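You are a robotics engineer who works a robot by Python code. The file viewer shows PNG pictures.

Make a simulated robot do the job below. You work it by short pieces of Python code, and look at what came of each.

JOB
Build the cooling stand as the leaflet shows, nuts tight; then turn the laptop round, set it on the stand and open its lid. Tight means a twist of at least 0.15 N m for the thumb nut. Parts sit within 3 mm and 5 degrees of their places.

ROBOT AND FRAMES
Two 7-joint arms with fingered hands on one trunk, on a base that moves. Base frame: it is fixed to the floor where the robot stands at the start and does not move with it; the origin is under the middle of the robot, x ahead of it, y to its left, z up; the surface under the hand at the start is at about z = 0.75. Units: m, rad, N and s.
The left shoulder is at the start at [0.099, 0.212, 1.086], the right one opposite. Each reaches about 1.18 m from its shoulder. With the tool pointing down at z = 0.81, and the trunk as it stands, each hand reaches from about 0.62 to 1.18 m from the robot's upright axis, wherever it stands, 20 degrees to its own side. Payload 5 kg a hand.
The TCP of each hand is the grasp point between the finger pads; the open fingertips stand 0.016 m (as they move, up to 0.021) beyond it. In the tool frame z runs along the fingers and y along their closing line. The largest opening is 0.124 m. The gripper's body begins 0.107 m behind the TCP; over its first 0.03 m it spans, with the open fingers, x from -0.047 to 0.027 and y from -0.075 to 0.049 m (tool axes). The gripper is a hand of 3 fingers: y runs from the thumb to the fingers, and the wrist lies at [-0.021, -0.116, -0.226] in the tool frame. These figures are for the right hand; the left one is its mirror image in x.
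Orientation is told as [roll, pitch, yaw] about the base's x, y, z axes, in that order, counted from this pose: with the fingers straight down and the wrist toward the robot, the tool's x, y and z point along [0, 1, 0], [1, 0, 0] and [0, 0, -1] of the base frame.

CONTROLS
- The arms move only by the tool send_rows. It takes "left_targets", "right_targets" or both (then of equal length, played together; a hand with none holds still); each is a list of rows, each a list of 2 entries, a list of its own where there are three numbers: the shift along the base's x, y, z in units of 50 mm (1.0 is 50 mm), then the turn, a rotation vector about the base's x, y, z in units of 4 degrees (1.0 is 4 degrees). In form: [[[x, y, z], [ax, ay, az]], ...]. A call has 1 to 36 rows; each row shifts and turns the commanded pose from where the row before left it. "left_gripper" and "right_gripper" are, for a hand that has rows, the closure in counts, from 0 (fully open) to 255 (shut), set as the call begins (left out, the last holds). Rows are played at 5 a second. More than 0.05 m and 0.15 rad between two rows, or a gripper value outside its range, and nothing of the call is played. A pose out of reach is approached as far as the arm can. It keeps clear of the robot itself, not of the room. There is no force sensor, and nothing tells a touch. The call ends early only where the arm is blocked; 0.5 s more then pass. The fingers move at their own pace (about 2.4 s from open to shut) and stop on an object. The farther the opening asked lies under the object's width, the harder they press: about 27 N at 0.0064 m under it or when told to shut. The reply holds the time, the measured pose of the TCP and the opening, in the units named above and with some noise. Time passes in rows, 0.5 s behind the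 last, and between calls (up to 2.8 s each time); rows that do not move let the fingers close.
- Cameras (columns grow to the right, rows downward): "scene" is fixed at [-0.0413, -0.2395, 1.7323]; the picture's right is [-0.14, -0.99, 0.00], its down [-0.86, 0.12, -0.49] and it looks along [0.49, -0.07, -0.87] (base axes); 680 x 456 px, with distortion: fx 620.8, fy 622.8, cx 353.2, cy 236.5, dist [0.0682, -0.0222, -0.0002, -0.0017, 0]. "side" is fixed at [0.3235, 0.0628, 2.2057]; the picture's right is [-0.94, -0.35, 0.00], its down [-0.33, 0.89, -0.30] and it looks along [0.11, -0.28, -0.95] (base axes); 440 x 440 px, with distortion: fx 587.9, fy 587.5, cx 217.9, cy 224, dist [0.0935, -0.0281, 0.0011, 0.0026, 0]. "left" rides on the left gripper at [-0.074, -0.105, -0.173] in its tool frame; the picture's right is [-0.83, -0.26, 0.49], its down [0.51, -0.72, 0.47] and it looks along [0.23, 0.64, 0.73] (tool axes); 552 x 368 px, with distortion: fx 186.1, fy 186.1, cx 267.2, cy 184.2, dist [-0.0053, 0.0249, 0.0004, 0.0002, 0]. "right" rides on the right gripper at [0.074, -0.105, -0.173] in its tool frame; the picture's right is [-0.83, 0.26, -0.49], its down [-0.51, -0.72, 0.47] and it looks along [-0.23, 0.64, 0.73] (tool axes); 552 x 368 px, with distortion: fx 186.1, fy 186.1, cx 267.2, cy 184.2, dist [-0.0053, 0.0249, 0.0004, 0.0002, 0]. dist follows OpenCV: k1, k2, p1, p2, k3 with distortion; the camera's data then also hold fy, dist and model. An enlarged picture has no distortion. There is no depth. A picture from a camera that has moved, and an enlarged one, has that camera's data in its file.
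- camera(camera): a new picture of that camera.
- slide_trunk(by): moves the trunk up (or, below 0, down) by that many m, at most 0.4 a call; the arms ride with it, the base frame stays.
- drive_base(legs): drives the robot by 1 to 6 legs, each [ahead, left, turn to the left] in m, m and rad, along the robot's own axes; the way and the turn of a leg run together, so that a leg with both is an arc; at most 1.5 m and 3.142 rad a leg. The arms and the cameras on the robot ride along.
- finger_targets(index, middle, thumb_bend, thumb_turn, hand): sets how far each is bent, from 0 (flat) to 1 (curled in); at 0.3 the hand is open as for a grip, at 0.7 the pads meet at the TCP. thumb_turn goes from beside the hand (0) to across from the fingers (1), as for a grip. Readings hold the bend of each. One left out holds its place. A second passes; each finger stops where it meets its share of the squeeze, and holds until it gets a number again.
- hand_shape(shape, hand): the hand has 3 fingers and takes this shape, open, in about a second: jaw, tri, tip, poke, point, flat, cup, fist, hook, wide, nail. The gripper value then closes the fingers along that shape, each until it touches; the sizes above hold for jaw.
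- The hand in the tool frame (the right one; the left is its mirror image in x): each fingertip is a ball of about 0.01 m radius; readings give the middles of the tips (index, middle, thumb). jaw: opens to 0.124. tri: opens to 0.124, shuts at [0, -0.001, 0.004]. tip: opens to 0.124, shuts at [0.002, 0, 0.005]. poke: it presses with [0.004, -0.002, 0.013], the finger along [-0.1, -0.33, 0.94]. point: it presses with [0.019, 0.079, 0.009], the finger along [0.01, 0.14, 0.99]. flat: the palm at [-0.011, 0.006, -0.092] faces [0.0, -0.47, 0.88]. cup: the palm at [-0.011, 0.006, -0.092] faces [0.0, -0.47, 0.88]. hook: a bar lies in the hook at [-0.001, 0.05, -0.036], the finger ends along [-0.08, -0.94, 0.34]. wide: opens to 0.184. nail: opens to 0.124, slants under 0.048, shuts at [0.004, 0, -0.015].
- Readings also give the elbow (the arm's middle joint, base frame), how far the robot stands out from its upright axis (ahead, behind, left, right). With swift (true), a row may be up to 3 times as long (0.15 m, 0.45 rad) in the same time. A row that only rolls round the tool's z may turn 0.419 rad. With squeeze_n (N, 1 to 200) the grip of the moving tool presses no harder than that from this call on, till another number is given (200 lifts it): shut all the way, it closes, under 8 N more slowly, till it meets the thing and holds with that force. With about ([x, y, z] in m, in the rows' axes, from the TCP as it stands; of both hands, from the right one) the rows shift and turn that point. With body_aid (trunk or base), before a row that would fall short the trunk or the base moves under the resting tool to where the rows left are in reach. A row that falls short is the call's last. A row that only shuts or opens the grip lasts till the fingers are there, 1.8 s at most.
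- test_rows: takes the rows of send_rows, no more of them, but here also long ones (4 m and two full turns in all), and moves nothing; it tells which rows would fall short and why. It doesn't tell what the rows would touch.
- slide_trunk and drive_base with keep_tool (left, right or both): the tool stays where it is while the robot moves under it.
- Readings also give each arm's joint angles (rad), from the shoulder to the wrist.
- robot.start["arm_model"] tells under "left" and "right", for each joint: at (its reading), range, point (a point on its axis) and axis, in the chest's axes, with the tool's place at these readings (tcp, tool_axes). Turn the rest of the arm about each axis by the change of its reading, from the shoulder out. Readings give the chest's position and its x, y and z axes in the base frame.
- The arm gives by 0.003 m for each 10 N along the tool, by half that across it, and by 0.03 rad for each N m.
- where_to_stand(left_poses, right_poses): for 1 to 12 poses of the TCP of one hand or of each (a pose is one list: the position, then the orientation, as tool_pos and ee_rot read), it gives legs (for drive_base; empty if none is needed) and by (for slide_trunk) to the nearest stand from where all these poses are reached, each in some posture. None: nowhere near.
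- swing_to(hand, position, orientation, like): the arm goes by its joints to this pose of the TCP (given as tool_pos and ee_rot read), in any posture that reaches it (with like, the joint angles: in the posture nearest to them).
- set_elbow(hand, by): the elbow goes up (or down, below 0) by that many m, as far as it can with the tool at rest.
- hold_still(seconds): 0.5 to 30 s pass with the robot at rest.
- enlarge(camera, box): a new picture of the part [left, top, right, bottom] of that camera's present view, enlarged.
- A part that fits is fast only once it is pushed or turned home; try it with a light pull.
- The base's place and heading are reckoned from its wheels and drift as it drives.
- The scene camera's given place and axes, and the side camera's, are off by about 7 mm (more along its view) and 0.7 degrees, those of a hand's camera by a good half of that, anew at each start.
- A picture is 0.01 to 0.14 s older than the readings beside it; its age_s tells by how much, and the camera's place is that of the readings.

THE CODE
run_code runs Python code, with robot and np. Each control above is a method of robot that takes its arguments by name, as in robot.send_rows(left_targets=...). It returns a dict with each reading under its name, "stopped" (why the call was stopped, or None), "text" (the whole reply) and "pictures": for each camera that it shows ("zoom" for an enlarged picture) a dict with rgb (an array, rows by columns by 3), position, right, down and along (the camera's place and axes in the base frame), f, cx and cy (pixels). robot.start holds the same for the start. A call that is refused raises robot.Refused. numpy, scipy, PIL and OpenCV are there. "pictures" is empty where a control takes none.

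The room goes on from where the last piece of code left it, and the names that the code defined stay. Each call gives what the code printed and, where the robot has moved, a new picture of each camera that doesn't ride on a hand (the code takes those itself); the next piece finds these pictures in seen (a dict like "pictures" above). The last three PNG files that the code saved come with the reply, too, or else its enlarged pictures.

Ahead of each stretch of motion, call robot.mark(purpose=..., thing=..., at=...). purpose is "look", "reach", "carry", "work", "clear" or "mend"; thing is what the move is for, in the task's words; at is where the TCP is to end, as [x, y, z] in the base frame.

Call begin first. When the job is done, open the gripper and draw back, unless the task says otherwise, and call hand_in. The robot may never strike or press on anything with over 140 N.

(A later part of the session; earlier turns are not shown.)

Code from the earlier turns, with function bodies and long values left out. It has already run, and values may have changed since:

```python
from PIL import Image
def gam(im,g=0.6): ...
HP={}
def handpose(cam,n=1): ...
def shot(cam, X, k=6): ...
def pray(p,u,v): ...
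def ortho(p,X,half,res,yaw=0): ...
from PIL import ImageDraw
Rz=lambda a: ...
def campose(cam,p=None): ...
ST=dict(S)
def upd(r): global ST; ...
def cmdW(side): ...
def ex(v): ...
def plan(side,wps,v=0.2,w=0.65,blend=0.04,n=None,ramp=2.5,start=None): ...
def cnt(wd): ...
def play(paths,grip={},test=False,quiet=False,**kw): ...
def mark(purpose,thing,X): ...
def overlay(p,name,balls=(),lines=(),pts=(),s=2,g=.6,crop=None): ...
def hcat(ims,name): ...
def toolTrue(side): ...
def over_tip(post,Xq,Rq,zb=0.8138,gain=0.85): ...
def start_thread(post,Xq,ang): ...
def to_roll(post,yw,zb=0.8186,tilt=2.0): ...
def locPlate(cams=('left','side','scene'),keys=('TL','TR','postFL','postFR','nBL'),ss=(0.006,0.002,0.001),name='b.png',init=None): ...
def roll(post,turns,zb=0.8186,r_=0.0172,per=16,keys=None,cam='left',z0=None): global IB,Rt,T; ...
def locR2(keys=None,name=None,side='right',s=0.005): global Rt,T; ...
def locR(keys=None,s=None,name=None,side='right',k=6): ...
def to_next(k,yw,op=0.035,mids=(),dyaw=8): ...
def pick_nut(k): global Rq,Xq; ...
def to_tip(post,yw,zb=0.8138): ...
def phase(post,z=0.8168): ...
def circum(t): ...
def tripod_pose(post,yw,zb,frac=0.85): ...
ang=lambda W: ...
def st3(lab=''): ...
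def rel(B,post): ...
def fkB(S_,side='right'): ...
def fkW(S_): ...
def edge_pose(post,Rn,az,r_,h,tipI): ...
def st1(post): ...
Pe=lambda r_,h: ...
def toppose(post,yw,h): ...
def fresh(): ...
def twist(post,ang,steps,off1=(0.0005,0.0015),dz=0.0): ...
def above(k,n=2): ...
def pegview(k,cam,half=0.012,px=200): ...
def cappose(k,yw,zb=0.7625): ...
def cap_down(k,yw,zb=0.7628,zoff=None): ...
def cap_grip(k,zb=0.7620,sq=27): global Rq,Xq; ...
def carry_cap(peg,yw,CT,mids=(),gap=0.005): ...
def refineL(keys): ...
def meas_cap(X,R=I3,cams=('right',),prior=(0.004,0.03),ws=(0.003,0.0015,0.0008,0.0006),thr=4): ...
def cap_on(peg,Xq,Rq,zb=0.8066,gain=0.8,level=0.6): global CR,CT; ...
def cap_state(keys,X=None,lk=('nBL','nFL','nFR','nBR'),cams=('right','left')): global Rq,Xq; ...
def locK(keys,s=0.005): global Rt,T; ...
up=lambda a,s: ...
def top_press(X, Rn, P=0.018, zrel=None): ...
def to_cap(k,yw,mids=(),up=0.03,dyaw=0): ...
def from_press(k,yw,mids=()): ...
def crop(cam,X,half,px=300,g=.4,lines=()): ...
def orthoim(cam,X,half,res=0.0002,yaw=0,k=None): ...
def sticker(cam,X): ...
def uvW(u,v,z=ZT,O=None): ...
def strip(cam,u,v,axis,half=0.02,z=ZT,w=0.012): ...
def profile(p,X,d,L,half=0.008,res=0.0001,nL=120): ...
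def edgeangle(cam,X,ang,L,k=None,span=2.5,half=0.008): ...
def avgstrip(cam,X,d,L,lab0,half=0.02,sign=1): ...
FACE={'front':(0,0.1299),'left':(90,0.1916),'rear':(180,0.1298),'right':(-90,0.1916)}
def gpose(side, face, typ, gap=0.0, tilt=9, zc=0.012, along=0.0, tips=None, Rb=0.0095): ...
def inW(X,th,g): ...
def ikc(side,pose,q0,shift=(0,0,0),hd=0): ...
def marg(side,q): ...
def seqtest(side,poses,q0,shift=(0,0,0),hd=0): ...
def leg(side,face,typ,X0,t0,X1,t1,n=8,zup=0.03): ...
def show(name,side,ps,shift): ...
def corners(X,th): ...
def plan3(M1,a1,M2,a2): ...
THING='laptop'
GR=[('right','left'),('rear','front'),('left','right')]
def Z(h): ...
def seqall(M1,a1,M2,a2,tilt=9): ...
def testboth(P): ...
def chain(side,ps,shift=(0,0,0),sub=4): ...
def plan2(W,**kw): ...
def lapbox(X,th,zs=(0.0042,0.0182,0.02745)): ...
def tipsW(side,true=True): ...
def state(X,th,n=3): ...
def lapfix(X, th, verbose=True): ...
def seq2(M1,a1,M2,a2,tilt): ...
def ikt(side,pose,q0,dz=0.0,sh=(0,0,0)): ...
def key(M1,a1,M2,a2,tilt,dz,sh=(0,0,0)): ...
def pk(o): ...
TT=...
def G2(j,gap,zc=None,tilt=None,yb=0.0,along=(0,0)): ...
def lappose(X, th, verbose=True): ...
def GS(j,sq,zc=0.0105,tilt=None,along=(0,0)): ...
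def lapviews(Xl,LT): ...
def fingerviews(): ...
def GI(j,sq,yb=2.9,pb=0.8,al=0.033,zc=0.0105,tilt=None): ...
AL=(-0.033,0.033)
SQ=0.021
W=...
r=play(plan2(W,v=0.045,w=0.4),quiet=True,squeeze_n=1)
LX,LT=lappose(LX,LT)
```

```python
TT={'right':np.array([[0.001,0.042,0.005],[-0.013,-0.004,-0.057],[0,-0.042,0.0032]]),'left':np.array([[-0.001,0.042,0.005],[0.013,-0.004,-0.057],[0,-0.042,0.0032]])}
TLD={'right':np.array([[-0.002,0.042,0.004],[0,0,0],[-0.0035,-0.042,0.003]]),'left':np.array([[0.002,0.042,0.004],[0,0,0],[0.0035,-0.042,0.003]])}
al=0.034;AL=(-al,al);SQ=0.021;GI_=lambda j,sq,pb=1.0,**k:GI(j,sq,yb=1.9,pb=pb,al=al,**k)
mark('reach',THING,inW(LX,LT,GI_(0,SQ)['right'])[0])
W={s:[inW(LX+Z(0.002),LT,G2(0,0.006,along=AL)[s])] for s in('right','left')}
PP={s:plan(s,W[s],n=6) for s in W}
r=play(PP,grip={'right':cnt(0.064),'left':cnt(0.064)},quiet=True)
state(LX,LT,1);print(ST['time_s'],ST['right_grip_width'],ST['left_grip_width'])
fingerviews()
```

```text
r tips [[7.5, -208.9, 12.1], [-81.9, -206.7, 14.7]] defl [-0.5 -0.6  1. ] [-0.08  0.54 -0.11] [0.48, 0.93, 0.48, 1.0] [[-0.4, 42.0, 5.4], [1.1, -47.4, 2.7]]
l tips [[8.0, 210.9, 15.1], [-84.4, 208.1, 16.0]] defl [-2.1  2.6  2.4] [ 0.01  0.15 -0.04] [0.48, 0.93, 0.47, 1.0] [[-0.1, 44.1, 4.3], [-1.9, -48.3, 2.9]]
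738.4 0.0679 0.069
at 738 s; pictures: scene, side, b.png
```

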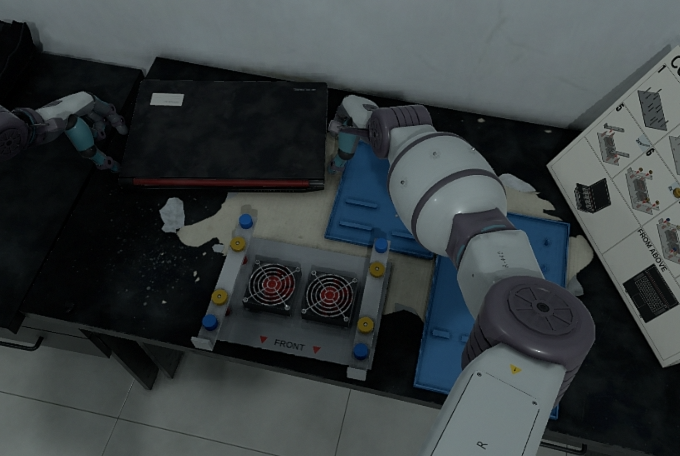

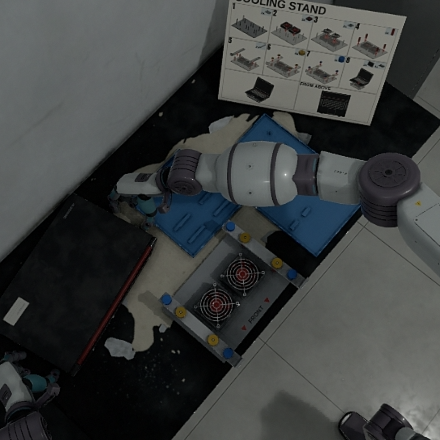

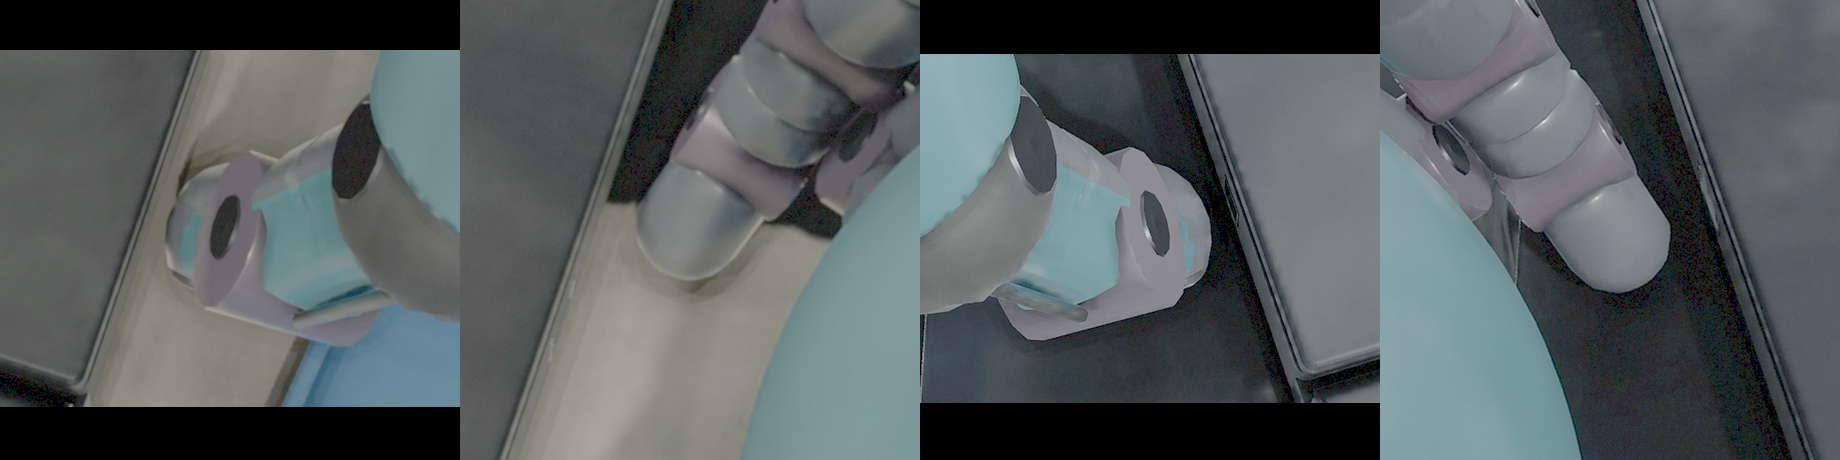

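```python
DZ={'right':Z(-0.0005),'left':Z(-0.002)}
W={s:[inW(LX+DZ[s],LT,G2(0,0.003,along=AL)[s])+(0.002,),inW(LX+DZ[s],LT,G2(0,-0.002,along=AL)[s])+(0.001,),inW(LX-Z(0.001)+DZ[s],LT,GI_(0,SQ-0.002,pb=0)[s])] for s in('right','left')}
r=play(plan2(W,v=0.03,w=0.4),quiet=True)
state(LX,LT,1);print(ST['time_s'],ST['chest axes'][0][2])
mark('carry',THING,inW(np.array([0.115,0.375,0.7458]),np.radians(45),GI_(0,SQ)['right'])[0])
W={s:[inW(LX+Z(0.002),LT,GI_(0,SQ,pb=0.2)[s])+(0.002,),inW(LX+Z(0.02),LT,GI_(0,SQ)[s])] for s in('right','left')}
r=play(plan2(W,v=0.03,w=0.4),quiet=True)
state(LX,LT,1);print(ST['time_s'],ST['chest axes'][0][2],r['stopped'])
S1,an=lapfix(LX+Z(0.008),LT)
for i in range(2):
    upd(robot.hold_still(seconds=1));state(LX,LT,1);print(ST['time_s'],ST['chest axes'][0][2])
    S1,an=lapfix(LX+Z(0.008),LT)
lapviews(LX+Z(0.008),LT);fingerviews()
```

```text
r tips [[7.2, -199.2, 13.7], [-79.6, -201.0, 13.7]] defl [  0.3 -19.9   4.9] [-1.09  0.16 -2.1 ] [0.49, 0.94, 0.48, 1.0] [[-0.5, 40.8, 4.8], [-4.1, -45.9, 3.1]]
l tips [[7.3, 198.5, 14.5], [-79.8, 200.9, 14.8]] defl [-1.  19.7  8. ] [1.25 0.37 1.6 ] [0.49, 0.93, 0.47, 1.0] [[0.6, 42.3, 5.5], [4.1, -44.8, 3.9]]
740.5 -0.3863
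r tips [[15.7, -198.4, 20.7], [-73.1, -200.8, 20.9]] defl [  3.  -20.1  -9.6] [-1.57  1.25 -2.6 ] [0.46, 0.94, 0.49, 1.0] [[-0.9, 46.7, 4.5], [-5.7, -41.9, 2.3]]
l tips [[12.0, 199.5, 21.8], [-75.0, 201.6, 21.5]] defl [ 1.5 20.8 -8. ] [1.18 0.99 2.25] [0.46, 0.94, 0.49, 1.0] [[1.9, 44.5, 4.8], [5.9, -42.5, 3.0]]
742.1 -0.3924 None
scene ang 11.47 [30.1 62.5]
side ang 11.20 [30.6 62.7]
sticker [366.5 379.1 773.8] off [ 8.2  0.1 -7.4]
r tips [[16.6, -200.2, 21.1], [-72.2, -202.4, 21.1]] defl [  3.8 -21.7  -9.3] [-1.61  1.16 -2.69] [0.46, 0.94, 0.49, 1.0] [[-0.9, 46.7, 4.5], [-5.7, -41.9, 2.3]]
l tips [[12.8, 198.5, 22.2], [-74.3, 200.7, 21.8]] defl [ 2.3 19.8 -7.7] [1.06 0.9  2.09] [0.47, 0.94, 0.49, 1.0] [[1.9, 44.5, 4.8], [5.9, -42.5, 3.0]]
743.1 -0.3922
scene ang 11.46 [30.2 62.5]
side ang 11.20 [30.6 62.6]
sticker [366.3 379.1 773.9] off [ 8.1  0.2 -7.3]
r tips [[16.8, -199.6, 21.0], [-71.9, -201.6, 20.8]] defl [  4.1 -21.1  -9.5] [-1.56  1.06 -2.8 ] [0.46, 0.94, 0.49, 1.0] [[-0.9, 46.7, 4.5], [-5.7, -41.9, 2.3]]
l tips [[12.7, 198.4, 22.0], [-74.4, 200.7, 21.5]] defl [ 2.2 19.7 -8. ] [1.05 0.84 2.1 ] [0.47, 0.94, 0.49, 1.0] [[1.9, 44.5, 4.8], [5.9, -42.5, 3.0]]
744.1 -0.3922
scene ang 11.45 [30.3 62.5]
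side ang 11.20 [30.6 62.6]
sticker [366.3 379.1 773.9] off [ 8.   0.2 -7.4]
at 744 s; pictures: scene, side, a.png, b.png
```

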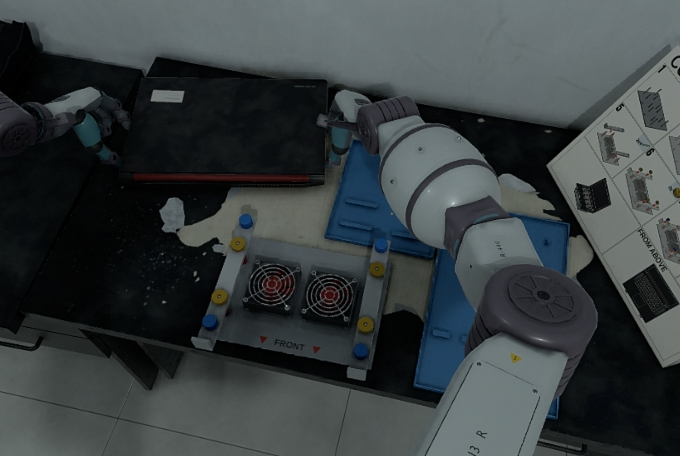

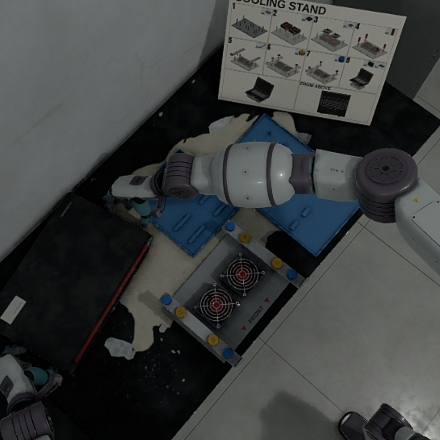

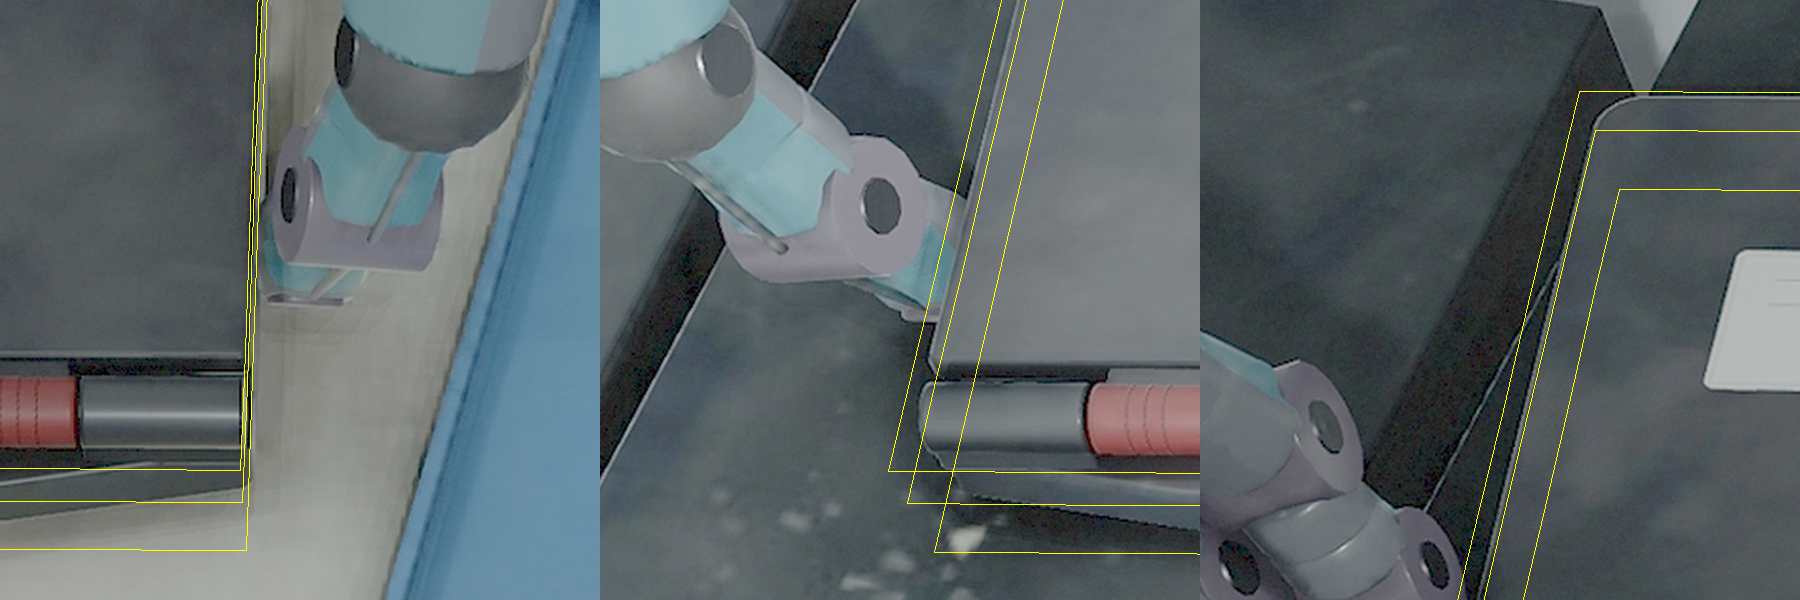

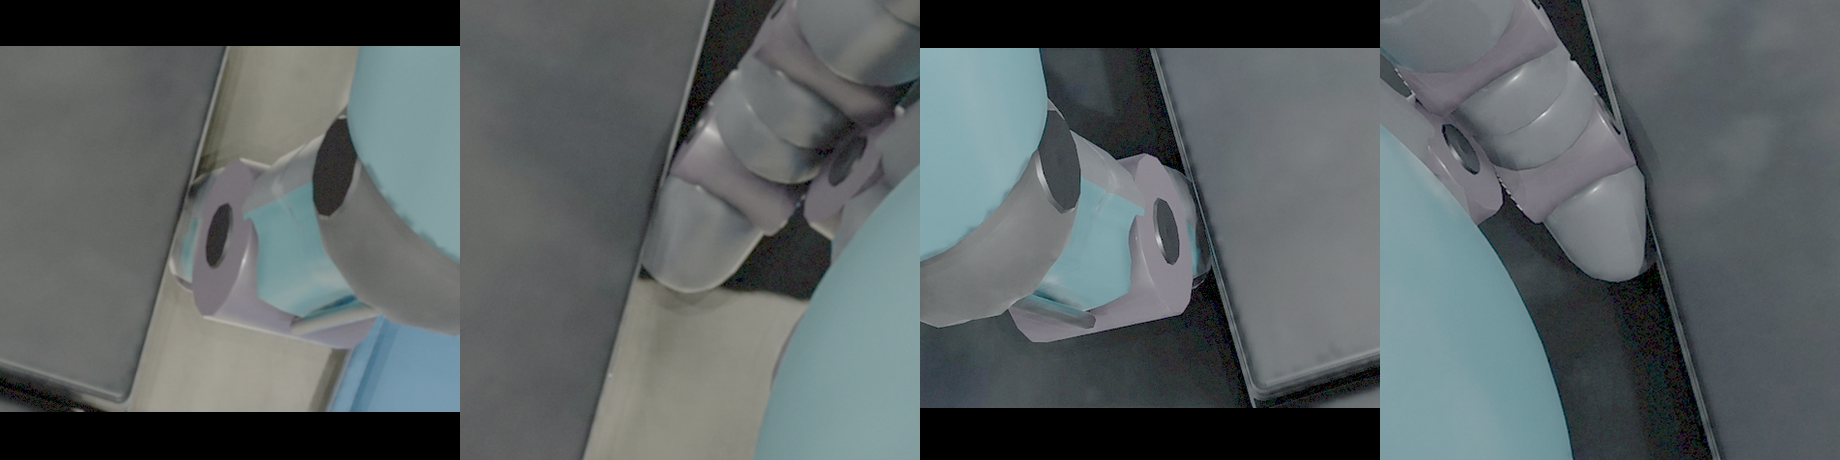

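```python
def lappath(keys,gf,v=0.09,w=0.3,blend=0.01,ramp=2.5):
    # keys: [(X,th)...] commanded laptop frame; gf(t)-> grasp dict
    ps=plan('right',[(k[0],Rz(k[1]))+tuple(k[2:]) for k in keys[1:]],v=v,w=w,blend=blend,ramp=ramp,start=(np.array(keys[0][0]),Rz(keys[0][1])))
    n=len(ps);out={'right':[],'left':[]}
    for i,(X,R) in enumerate(ps):
        g=gf((i+1)/n)
        for s in out: out[s].append((X+R@g[s][0],R@g[s][1]))
    return out
M1=np.array([0.11,0.372,0.7458]);A1=np.radians(47)
PP=lappath([(LX+Z(0.02),LT),(LX+Z(0.016)+(M1-LX)*0.03,LT+0.01,0.004),(M1+Z(0.016),A1,0.006),(M1+Z(0.003),A1)],lambda t:GI_(0,SQ-0.003*t,pb=1.0 if t<0.93 else 0.3),v=0.09)
r=play(PP,test=True)
if 'every row is in reach' in r['text']:
    mark('carry',THING,PP['right'][-1][0])
    r=play(PP,quiet=True);print(r['stopped'],ST['time_s'])
    LX,LT=lappose(M1+Rz(A1)@[0.008,0,0],A1);state(LX,LT,1)
```

```text
17 rows: every row is in reach
left fingertips at the last pose, as now bent (base frame): [[0.563, 0.272, 0.761], [0.502, 0.284, 0.813], [0.481, 0.238, 0.759]]
right fingertips at the last pose, as now bent (base frame): [[0.725, -0.049, 0.761], [0.698, -0.106, 0.813], [0.649, -0.094, 0.76]]
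None 747.9
laptop [219.7 597.4 745.8] 154.86 sticker z 783.0 [-61.49   8.18]
r tips [[-206.8, 297.1, 21.5], [-167.3, 385.9, 19.2]] defl [-26.7   8.3   6.4] [-1.36  1.72 -5.91] [0.41, 0.94, 0.48, 1.0] [[-2.7, 54.1, 4.2], [-0.6, -43.1, 3.3]]
l tips [[177.4, 170.4, 16.2], [203.5, 263.3, 15.3]] defl [ 6.4 -5.6  1.4] [-1.26  0.    1.98] [0.41, 0.94, 0.49, 1.0] [[2.2, 53.7, 4.1], [0.1, -42.8, 2.9]]
at 749 s; pictures: scene, side, 3894_zoom.png, 3895_zoom.png, 3896_zoom.png
```

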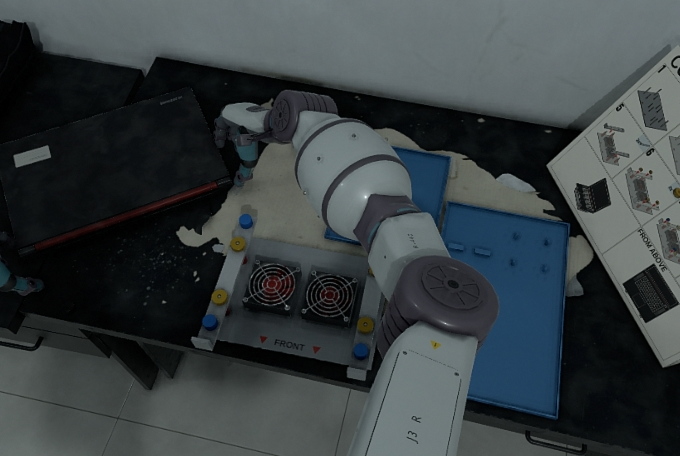

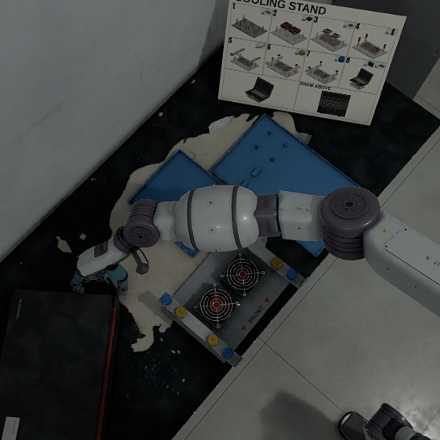

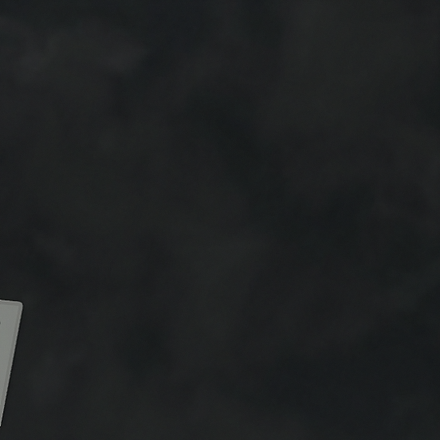

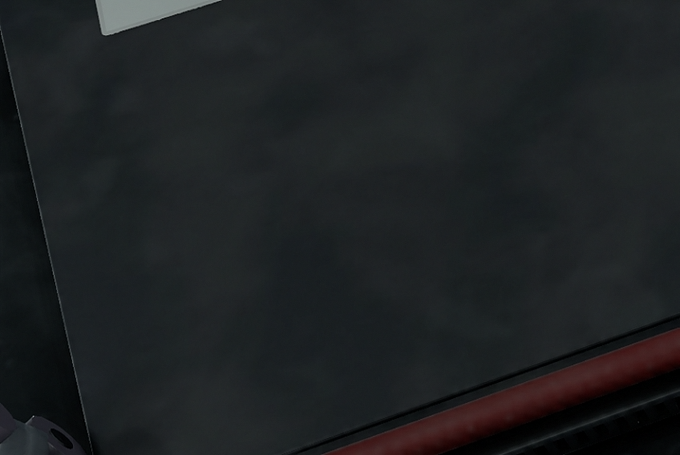

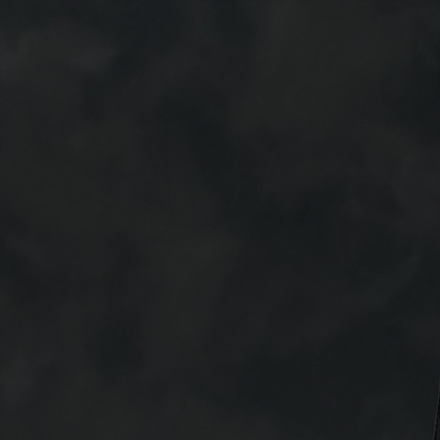

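```python
def lapscene(X,th,cam='scene',verbose=True):
    z=X[2]+0.02745
    for it in range(2):
        Sx=np.array(X)+Rz(th)@[0.0775,0.1308,0.02745]
        (o,d),a,sz=sticker(cam,Sx);S=o+d*(z-o[2])/d[2]
        a=np.radians(a+1.49);a+=np.pi*np.round((th-a)/np.pi);th=a
        X=np.r_[(S-Rz(th)@[0.0775,0.1308,0])[:2],X[2]]
    if verbose: print('laptop',(X*1000).round(1),'%.2f'%np.degrees(th),sz.round(1))
    return X,th
o,R_=campose('scene');p=dict(robot.enlarge(camera='scene',box=[0,60,300,300])['pictures']['zoom']);p['cam']='scene';p['hp']=None
g=p['rgb'].mean(2);from scipy.ndimage import label
lb,n=label(g>90);
for k in range(1,n+1):
    m=lb==k
    if 1500<m.sum()<4000:
        v,u=np.nonzero(m);o,d=pray(p,u.mean(),v.mean());print(m.sum(),u.mean(),v.mean(),o+d*(0.7732-o[2])/d[2])
        if u.mean()<120 and 150<v.mean()<260: S=o+d*(0.7732-o[2])/d[2]
th=np.radians(39);LX=np.r_[(S-Rz(th)@[0.0775,0.1308,0])[:2],0.7458]
LX,LT=lapscene(LX,th);state(LX,LT,1)
overlay(p,'c.png',lines=lapbox(LX,LT),s=2,g=.45)
ims=[]
for s in('right','left'):
    T_,R_=toolTrue(s);ims.append(overlay(shot(s,T_,2),None,lines=lapbox(LX,LT),s=1.6,g=.45))
hcat(ims,'a.png')
```

```text
2428 460.25782537067545 103.5667215815486 [0.3551 0.2177 0.7732]
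1665 583.9525525525526 116.92432432432433 [0.367  0.0862 0.7732]
3931 408.2327651996947 316.0269651488171 [0.0955 0.1844 0.7732]
1786 435.54087346024636 400.6679731243001 [0.0164 0.1307 0.7732]
laptop [ 78.7  64.3 745.8] 96.13 [33.6 94.5]
r tips [[154.6, -219.6, 22.3], [99.0, -139.9, 20.3]] defl [-20.1 -18.6   7.3] [-2.13 -0.04 -5.75] [0.41, 0.94, 0.48, 1.0] [[-2.7, 54.1, 4.2], [-0.6, -43.1, 3.3]]
l tips [[462.1, 42.4, 16.3], [396.1, 112.8, 15.8]] defl [8.6 1.9 1.7] [-0.47 -0.98  2.13] [0.41, 0.94, 0.49, 1.0] [[2.2, 53.7, 4.1], [0.1, -42.8, 2.9]]
at 752 s; pictures: c.png, a.png
```

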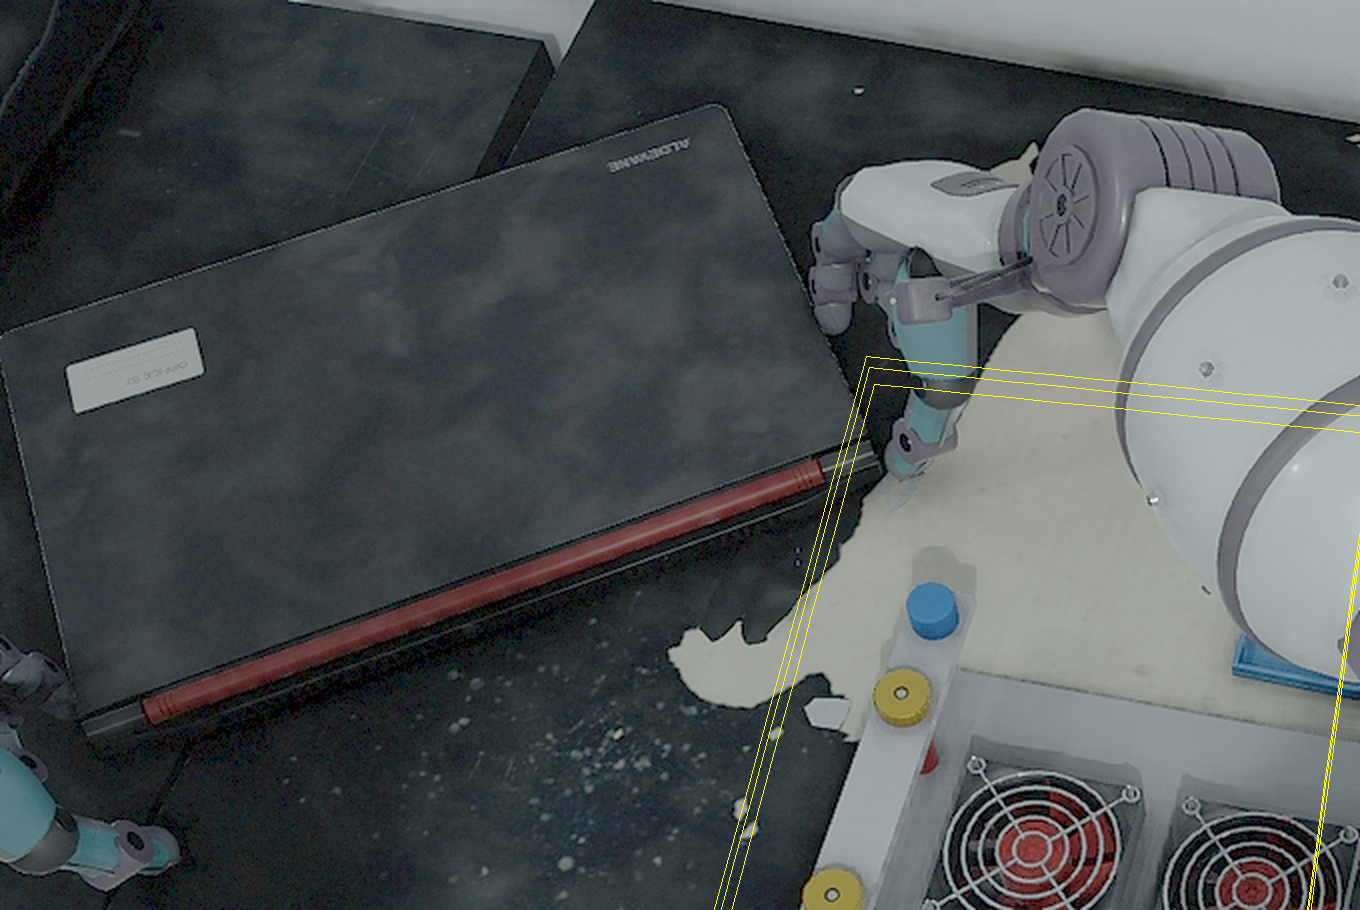

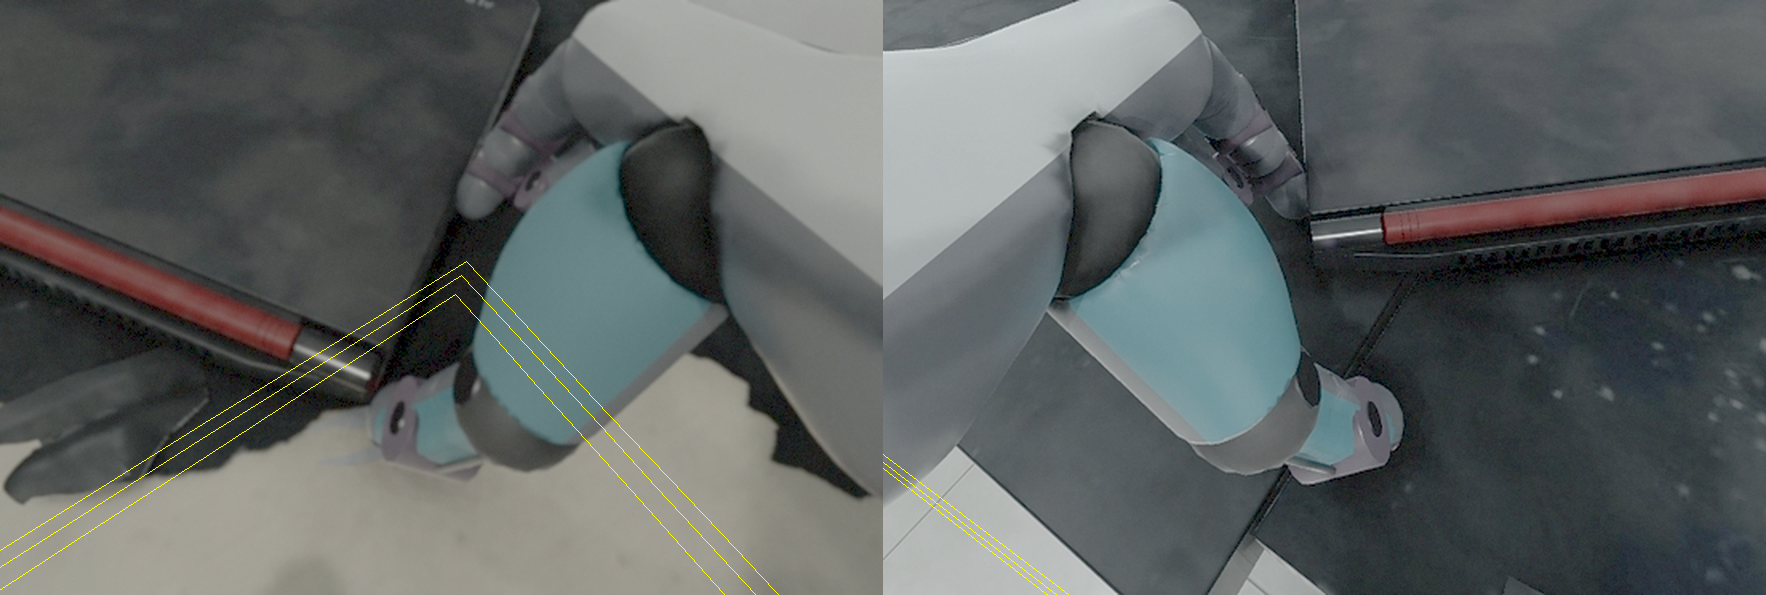

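```python
o,d=pray(p,67.3,184.8);S=o+d*(0.7732-o[2])/d[2];th=np.radians(33)
LX,LT=lapscene(np.r_[(S-Rz(th)@[0.0775,0.1308,0])[:2],0.7458],th);state(LX,LT,1)
Xf=np.array([0.115,0.28,0.7458])
ims=[crop('scene',Xf,0.09,px=310,lines=lapbox(LX,LT)),crop('side',Xf,0.09,px=310,lines=lapbox(LX,LT))]
hcat(ims,'a.png')
overlay(shot('right',Xf,2.5),'b.png',s=2,g=.45,pts=[Xf],lines=lapbox(LX,LT))
overlay(shot('left',Xf,2.5),'c.png',s=2,g=.45,pts=[Xf],lines=lapbox(LX,LT))
```

```text
laptop [182.6 418.6 745.8] 37.67 [31.  62.9]
r tips [[-30.8, -199.9, 22.3], [-127.8, -205.6, 20.3]] defl [  5.3 -26.8   7.3] [-1.08 -1.82 -5.74] [0.41, 0.94, 0.48, 1.0] [[-2.7, 54.1, 4.2], [-0.6, -43.1, 3.3]]
l tips [[-93.1, 199.2, 16.4], [-187.7, 179.8, 15.8]] defl [2.9 8.4 1.8] [ 0.59 -0.91  2.15] [0.41, 0.94, 0.49, 1.0] [[2.2, 53.7, 4.1], [0.1, -42.8, 2.9]]
at 756 s; pictures: a.png, b.png, c.png
```

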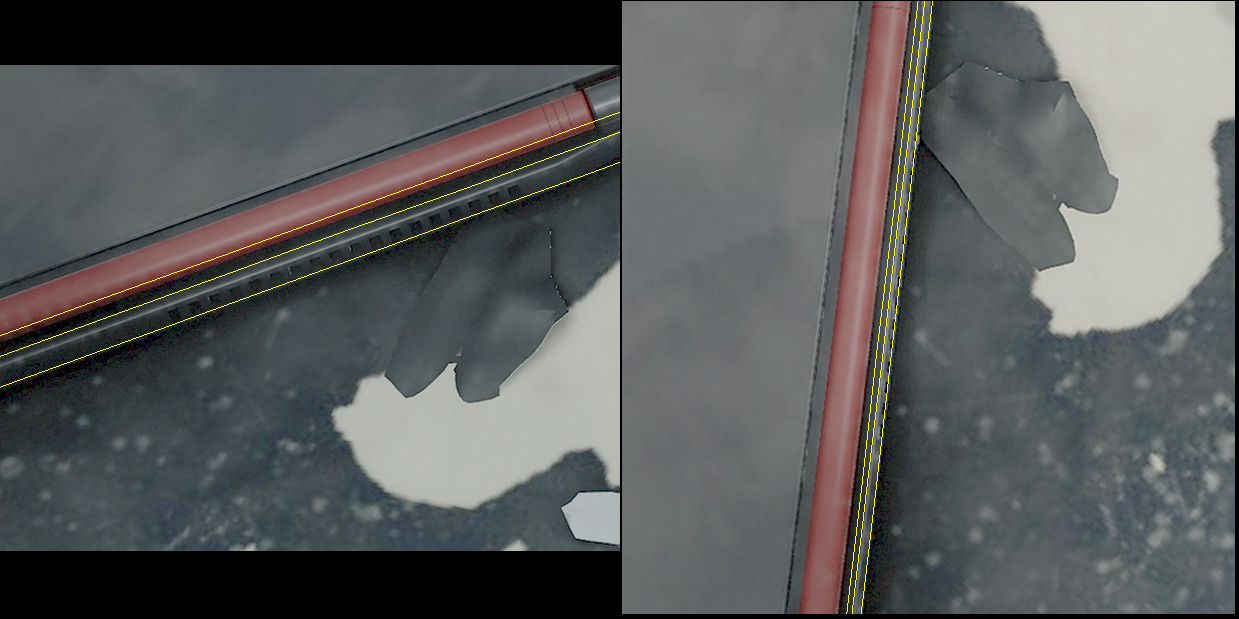

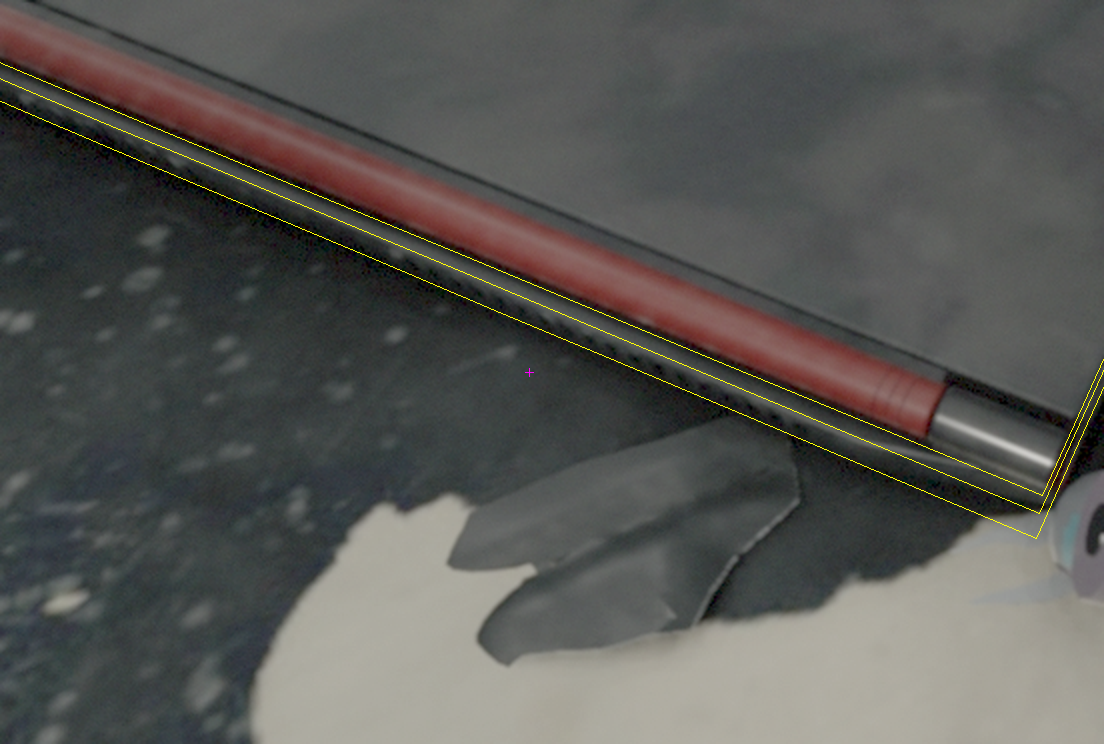

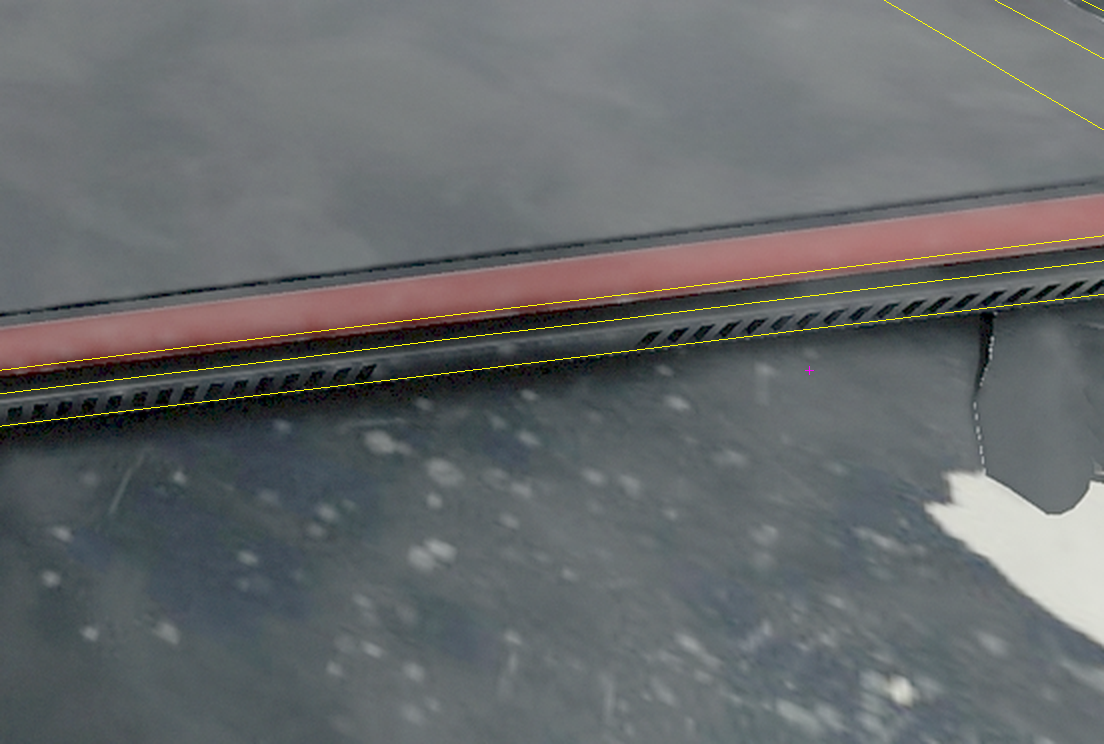

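```python
nv=Rz(LT)@[0,1,0];W={}
for s,sg in(('right',-1),('left',1)):
    c=cmdW(s);T_,R_=toolTrue(s)
    W[s]=[(T_+sg*nv*0.003,c[1],0.006),(T_+sg*nv*0.02+Z(0.012),c[1],0.01),(T_+sg*nv*0.024+Z(0.04),c[1])]
mark('clear',THING,W['right'][-1][0])
r=play(plan2(W,v=0.07),quiet=True)
LX,LT=lapscene(LX,LT);state(LX,LT,1)
```

```text
laptop [180.8 419.5 745.8] 37.70 [31.  62.9]
r tips [[-42.0, -218.9, 59.3], [-125.6, -235.1, 59.7]] defl [ 1.2  0.5 -1.8] [-0.19 -0.05 -0.07] [0.48, 0.93, 0.49, 1.0] [[0.3, 42.0, 5.0], [-0.6, -43.1, 3.3]]
l tips [[-102.1, 216.1, 53.8], [-187.1, 203.0, 54.1]] defl [ 0.3  1.1 -1.7] [-0.39 -0.07 -0.13] [0.49, 0.93, 0.49, 1.0] [[-0.2, 42.6, 5.1], [-1.1, -43.4, 4.3]]
at 759 s; pictures: scene, side, 3916_zoom.png, 3917_zoom.png
```

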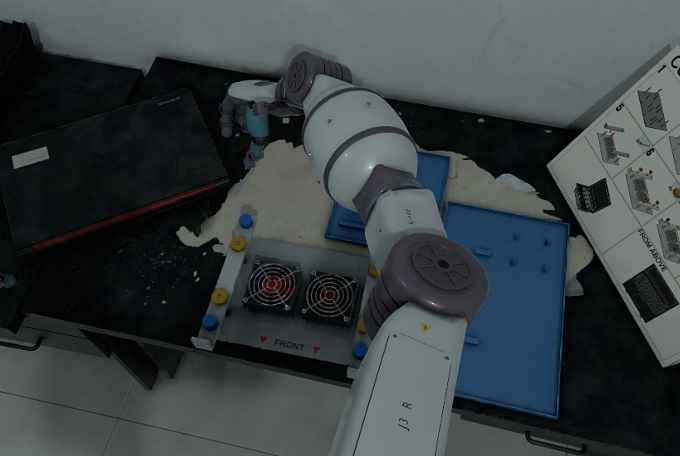

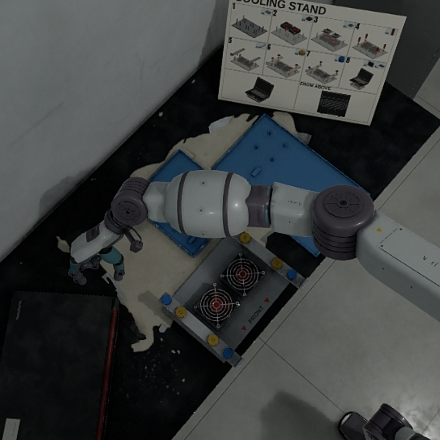

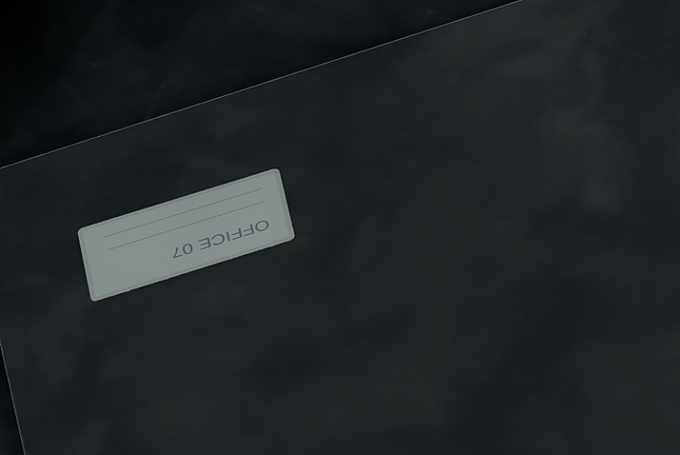

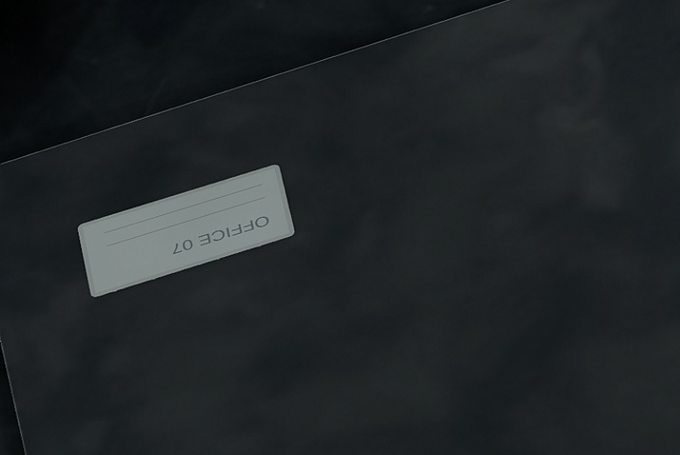

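```python
def topmap(cam,X,half,res=0.001,k=1,g=.45):
    if cam in('left','right') and cam not in HP: handpose(cam)
    p=shot(cam,X,k);im,G=ortho(p,np.array(X),half,res);I=Image.fromarray(gam(np.clip(im,0,255).astype(np.uint8),g));d=ImageDraw.Draw(I);n=int(round(half/res))
    for x in np.arange(np.ceil((X[0]-half)*10),(X[0]+half)*10)/10:
        r=n-(x-X[0])/res;d.line([0,r,2*n,r],fill=(0,120,0));d.text((2,r),'x%.1f'%x,fill=(0,255,0))
    for y in np.arange(np.ceil((X[1]-half)*10),(X[1]+half)*10)/10:
        c=n-(y-X[1])/res;d.line([c,0,c,2*n],fill=(0,120,0));d.text((c,2),'y%.1f'%y,fill=(0,255,0))
    return I
topmap('scene',[0.12,0.5,0.7458],0.45).save('a.png')
handpose('left');p=shot('left',toolTrue('left')[0],1);overlay(p,'b.png',s=2.5,g=.45)
topmap('left',[0.12,0.6,0.7458],0.45).save('c.png')
```

```text
at 759 s; pictures: a.png, b.png, c.png
```

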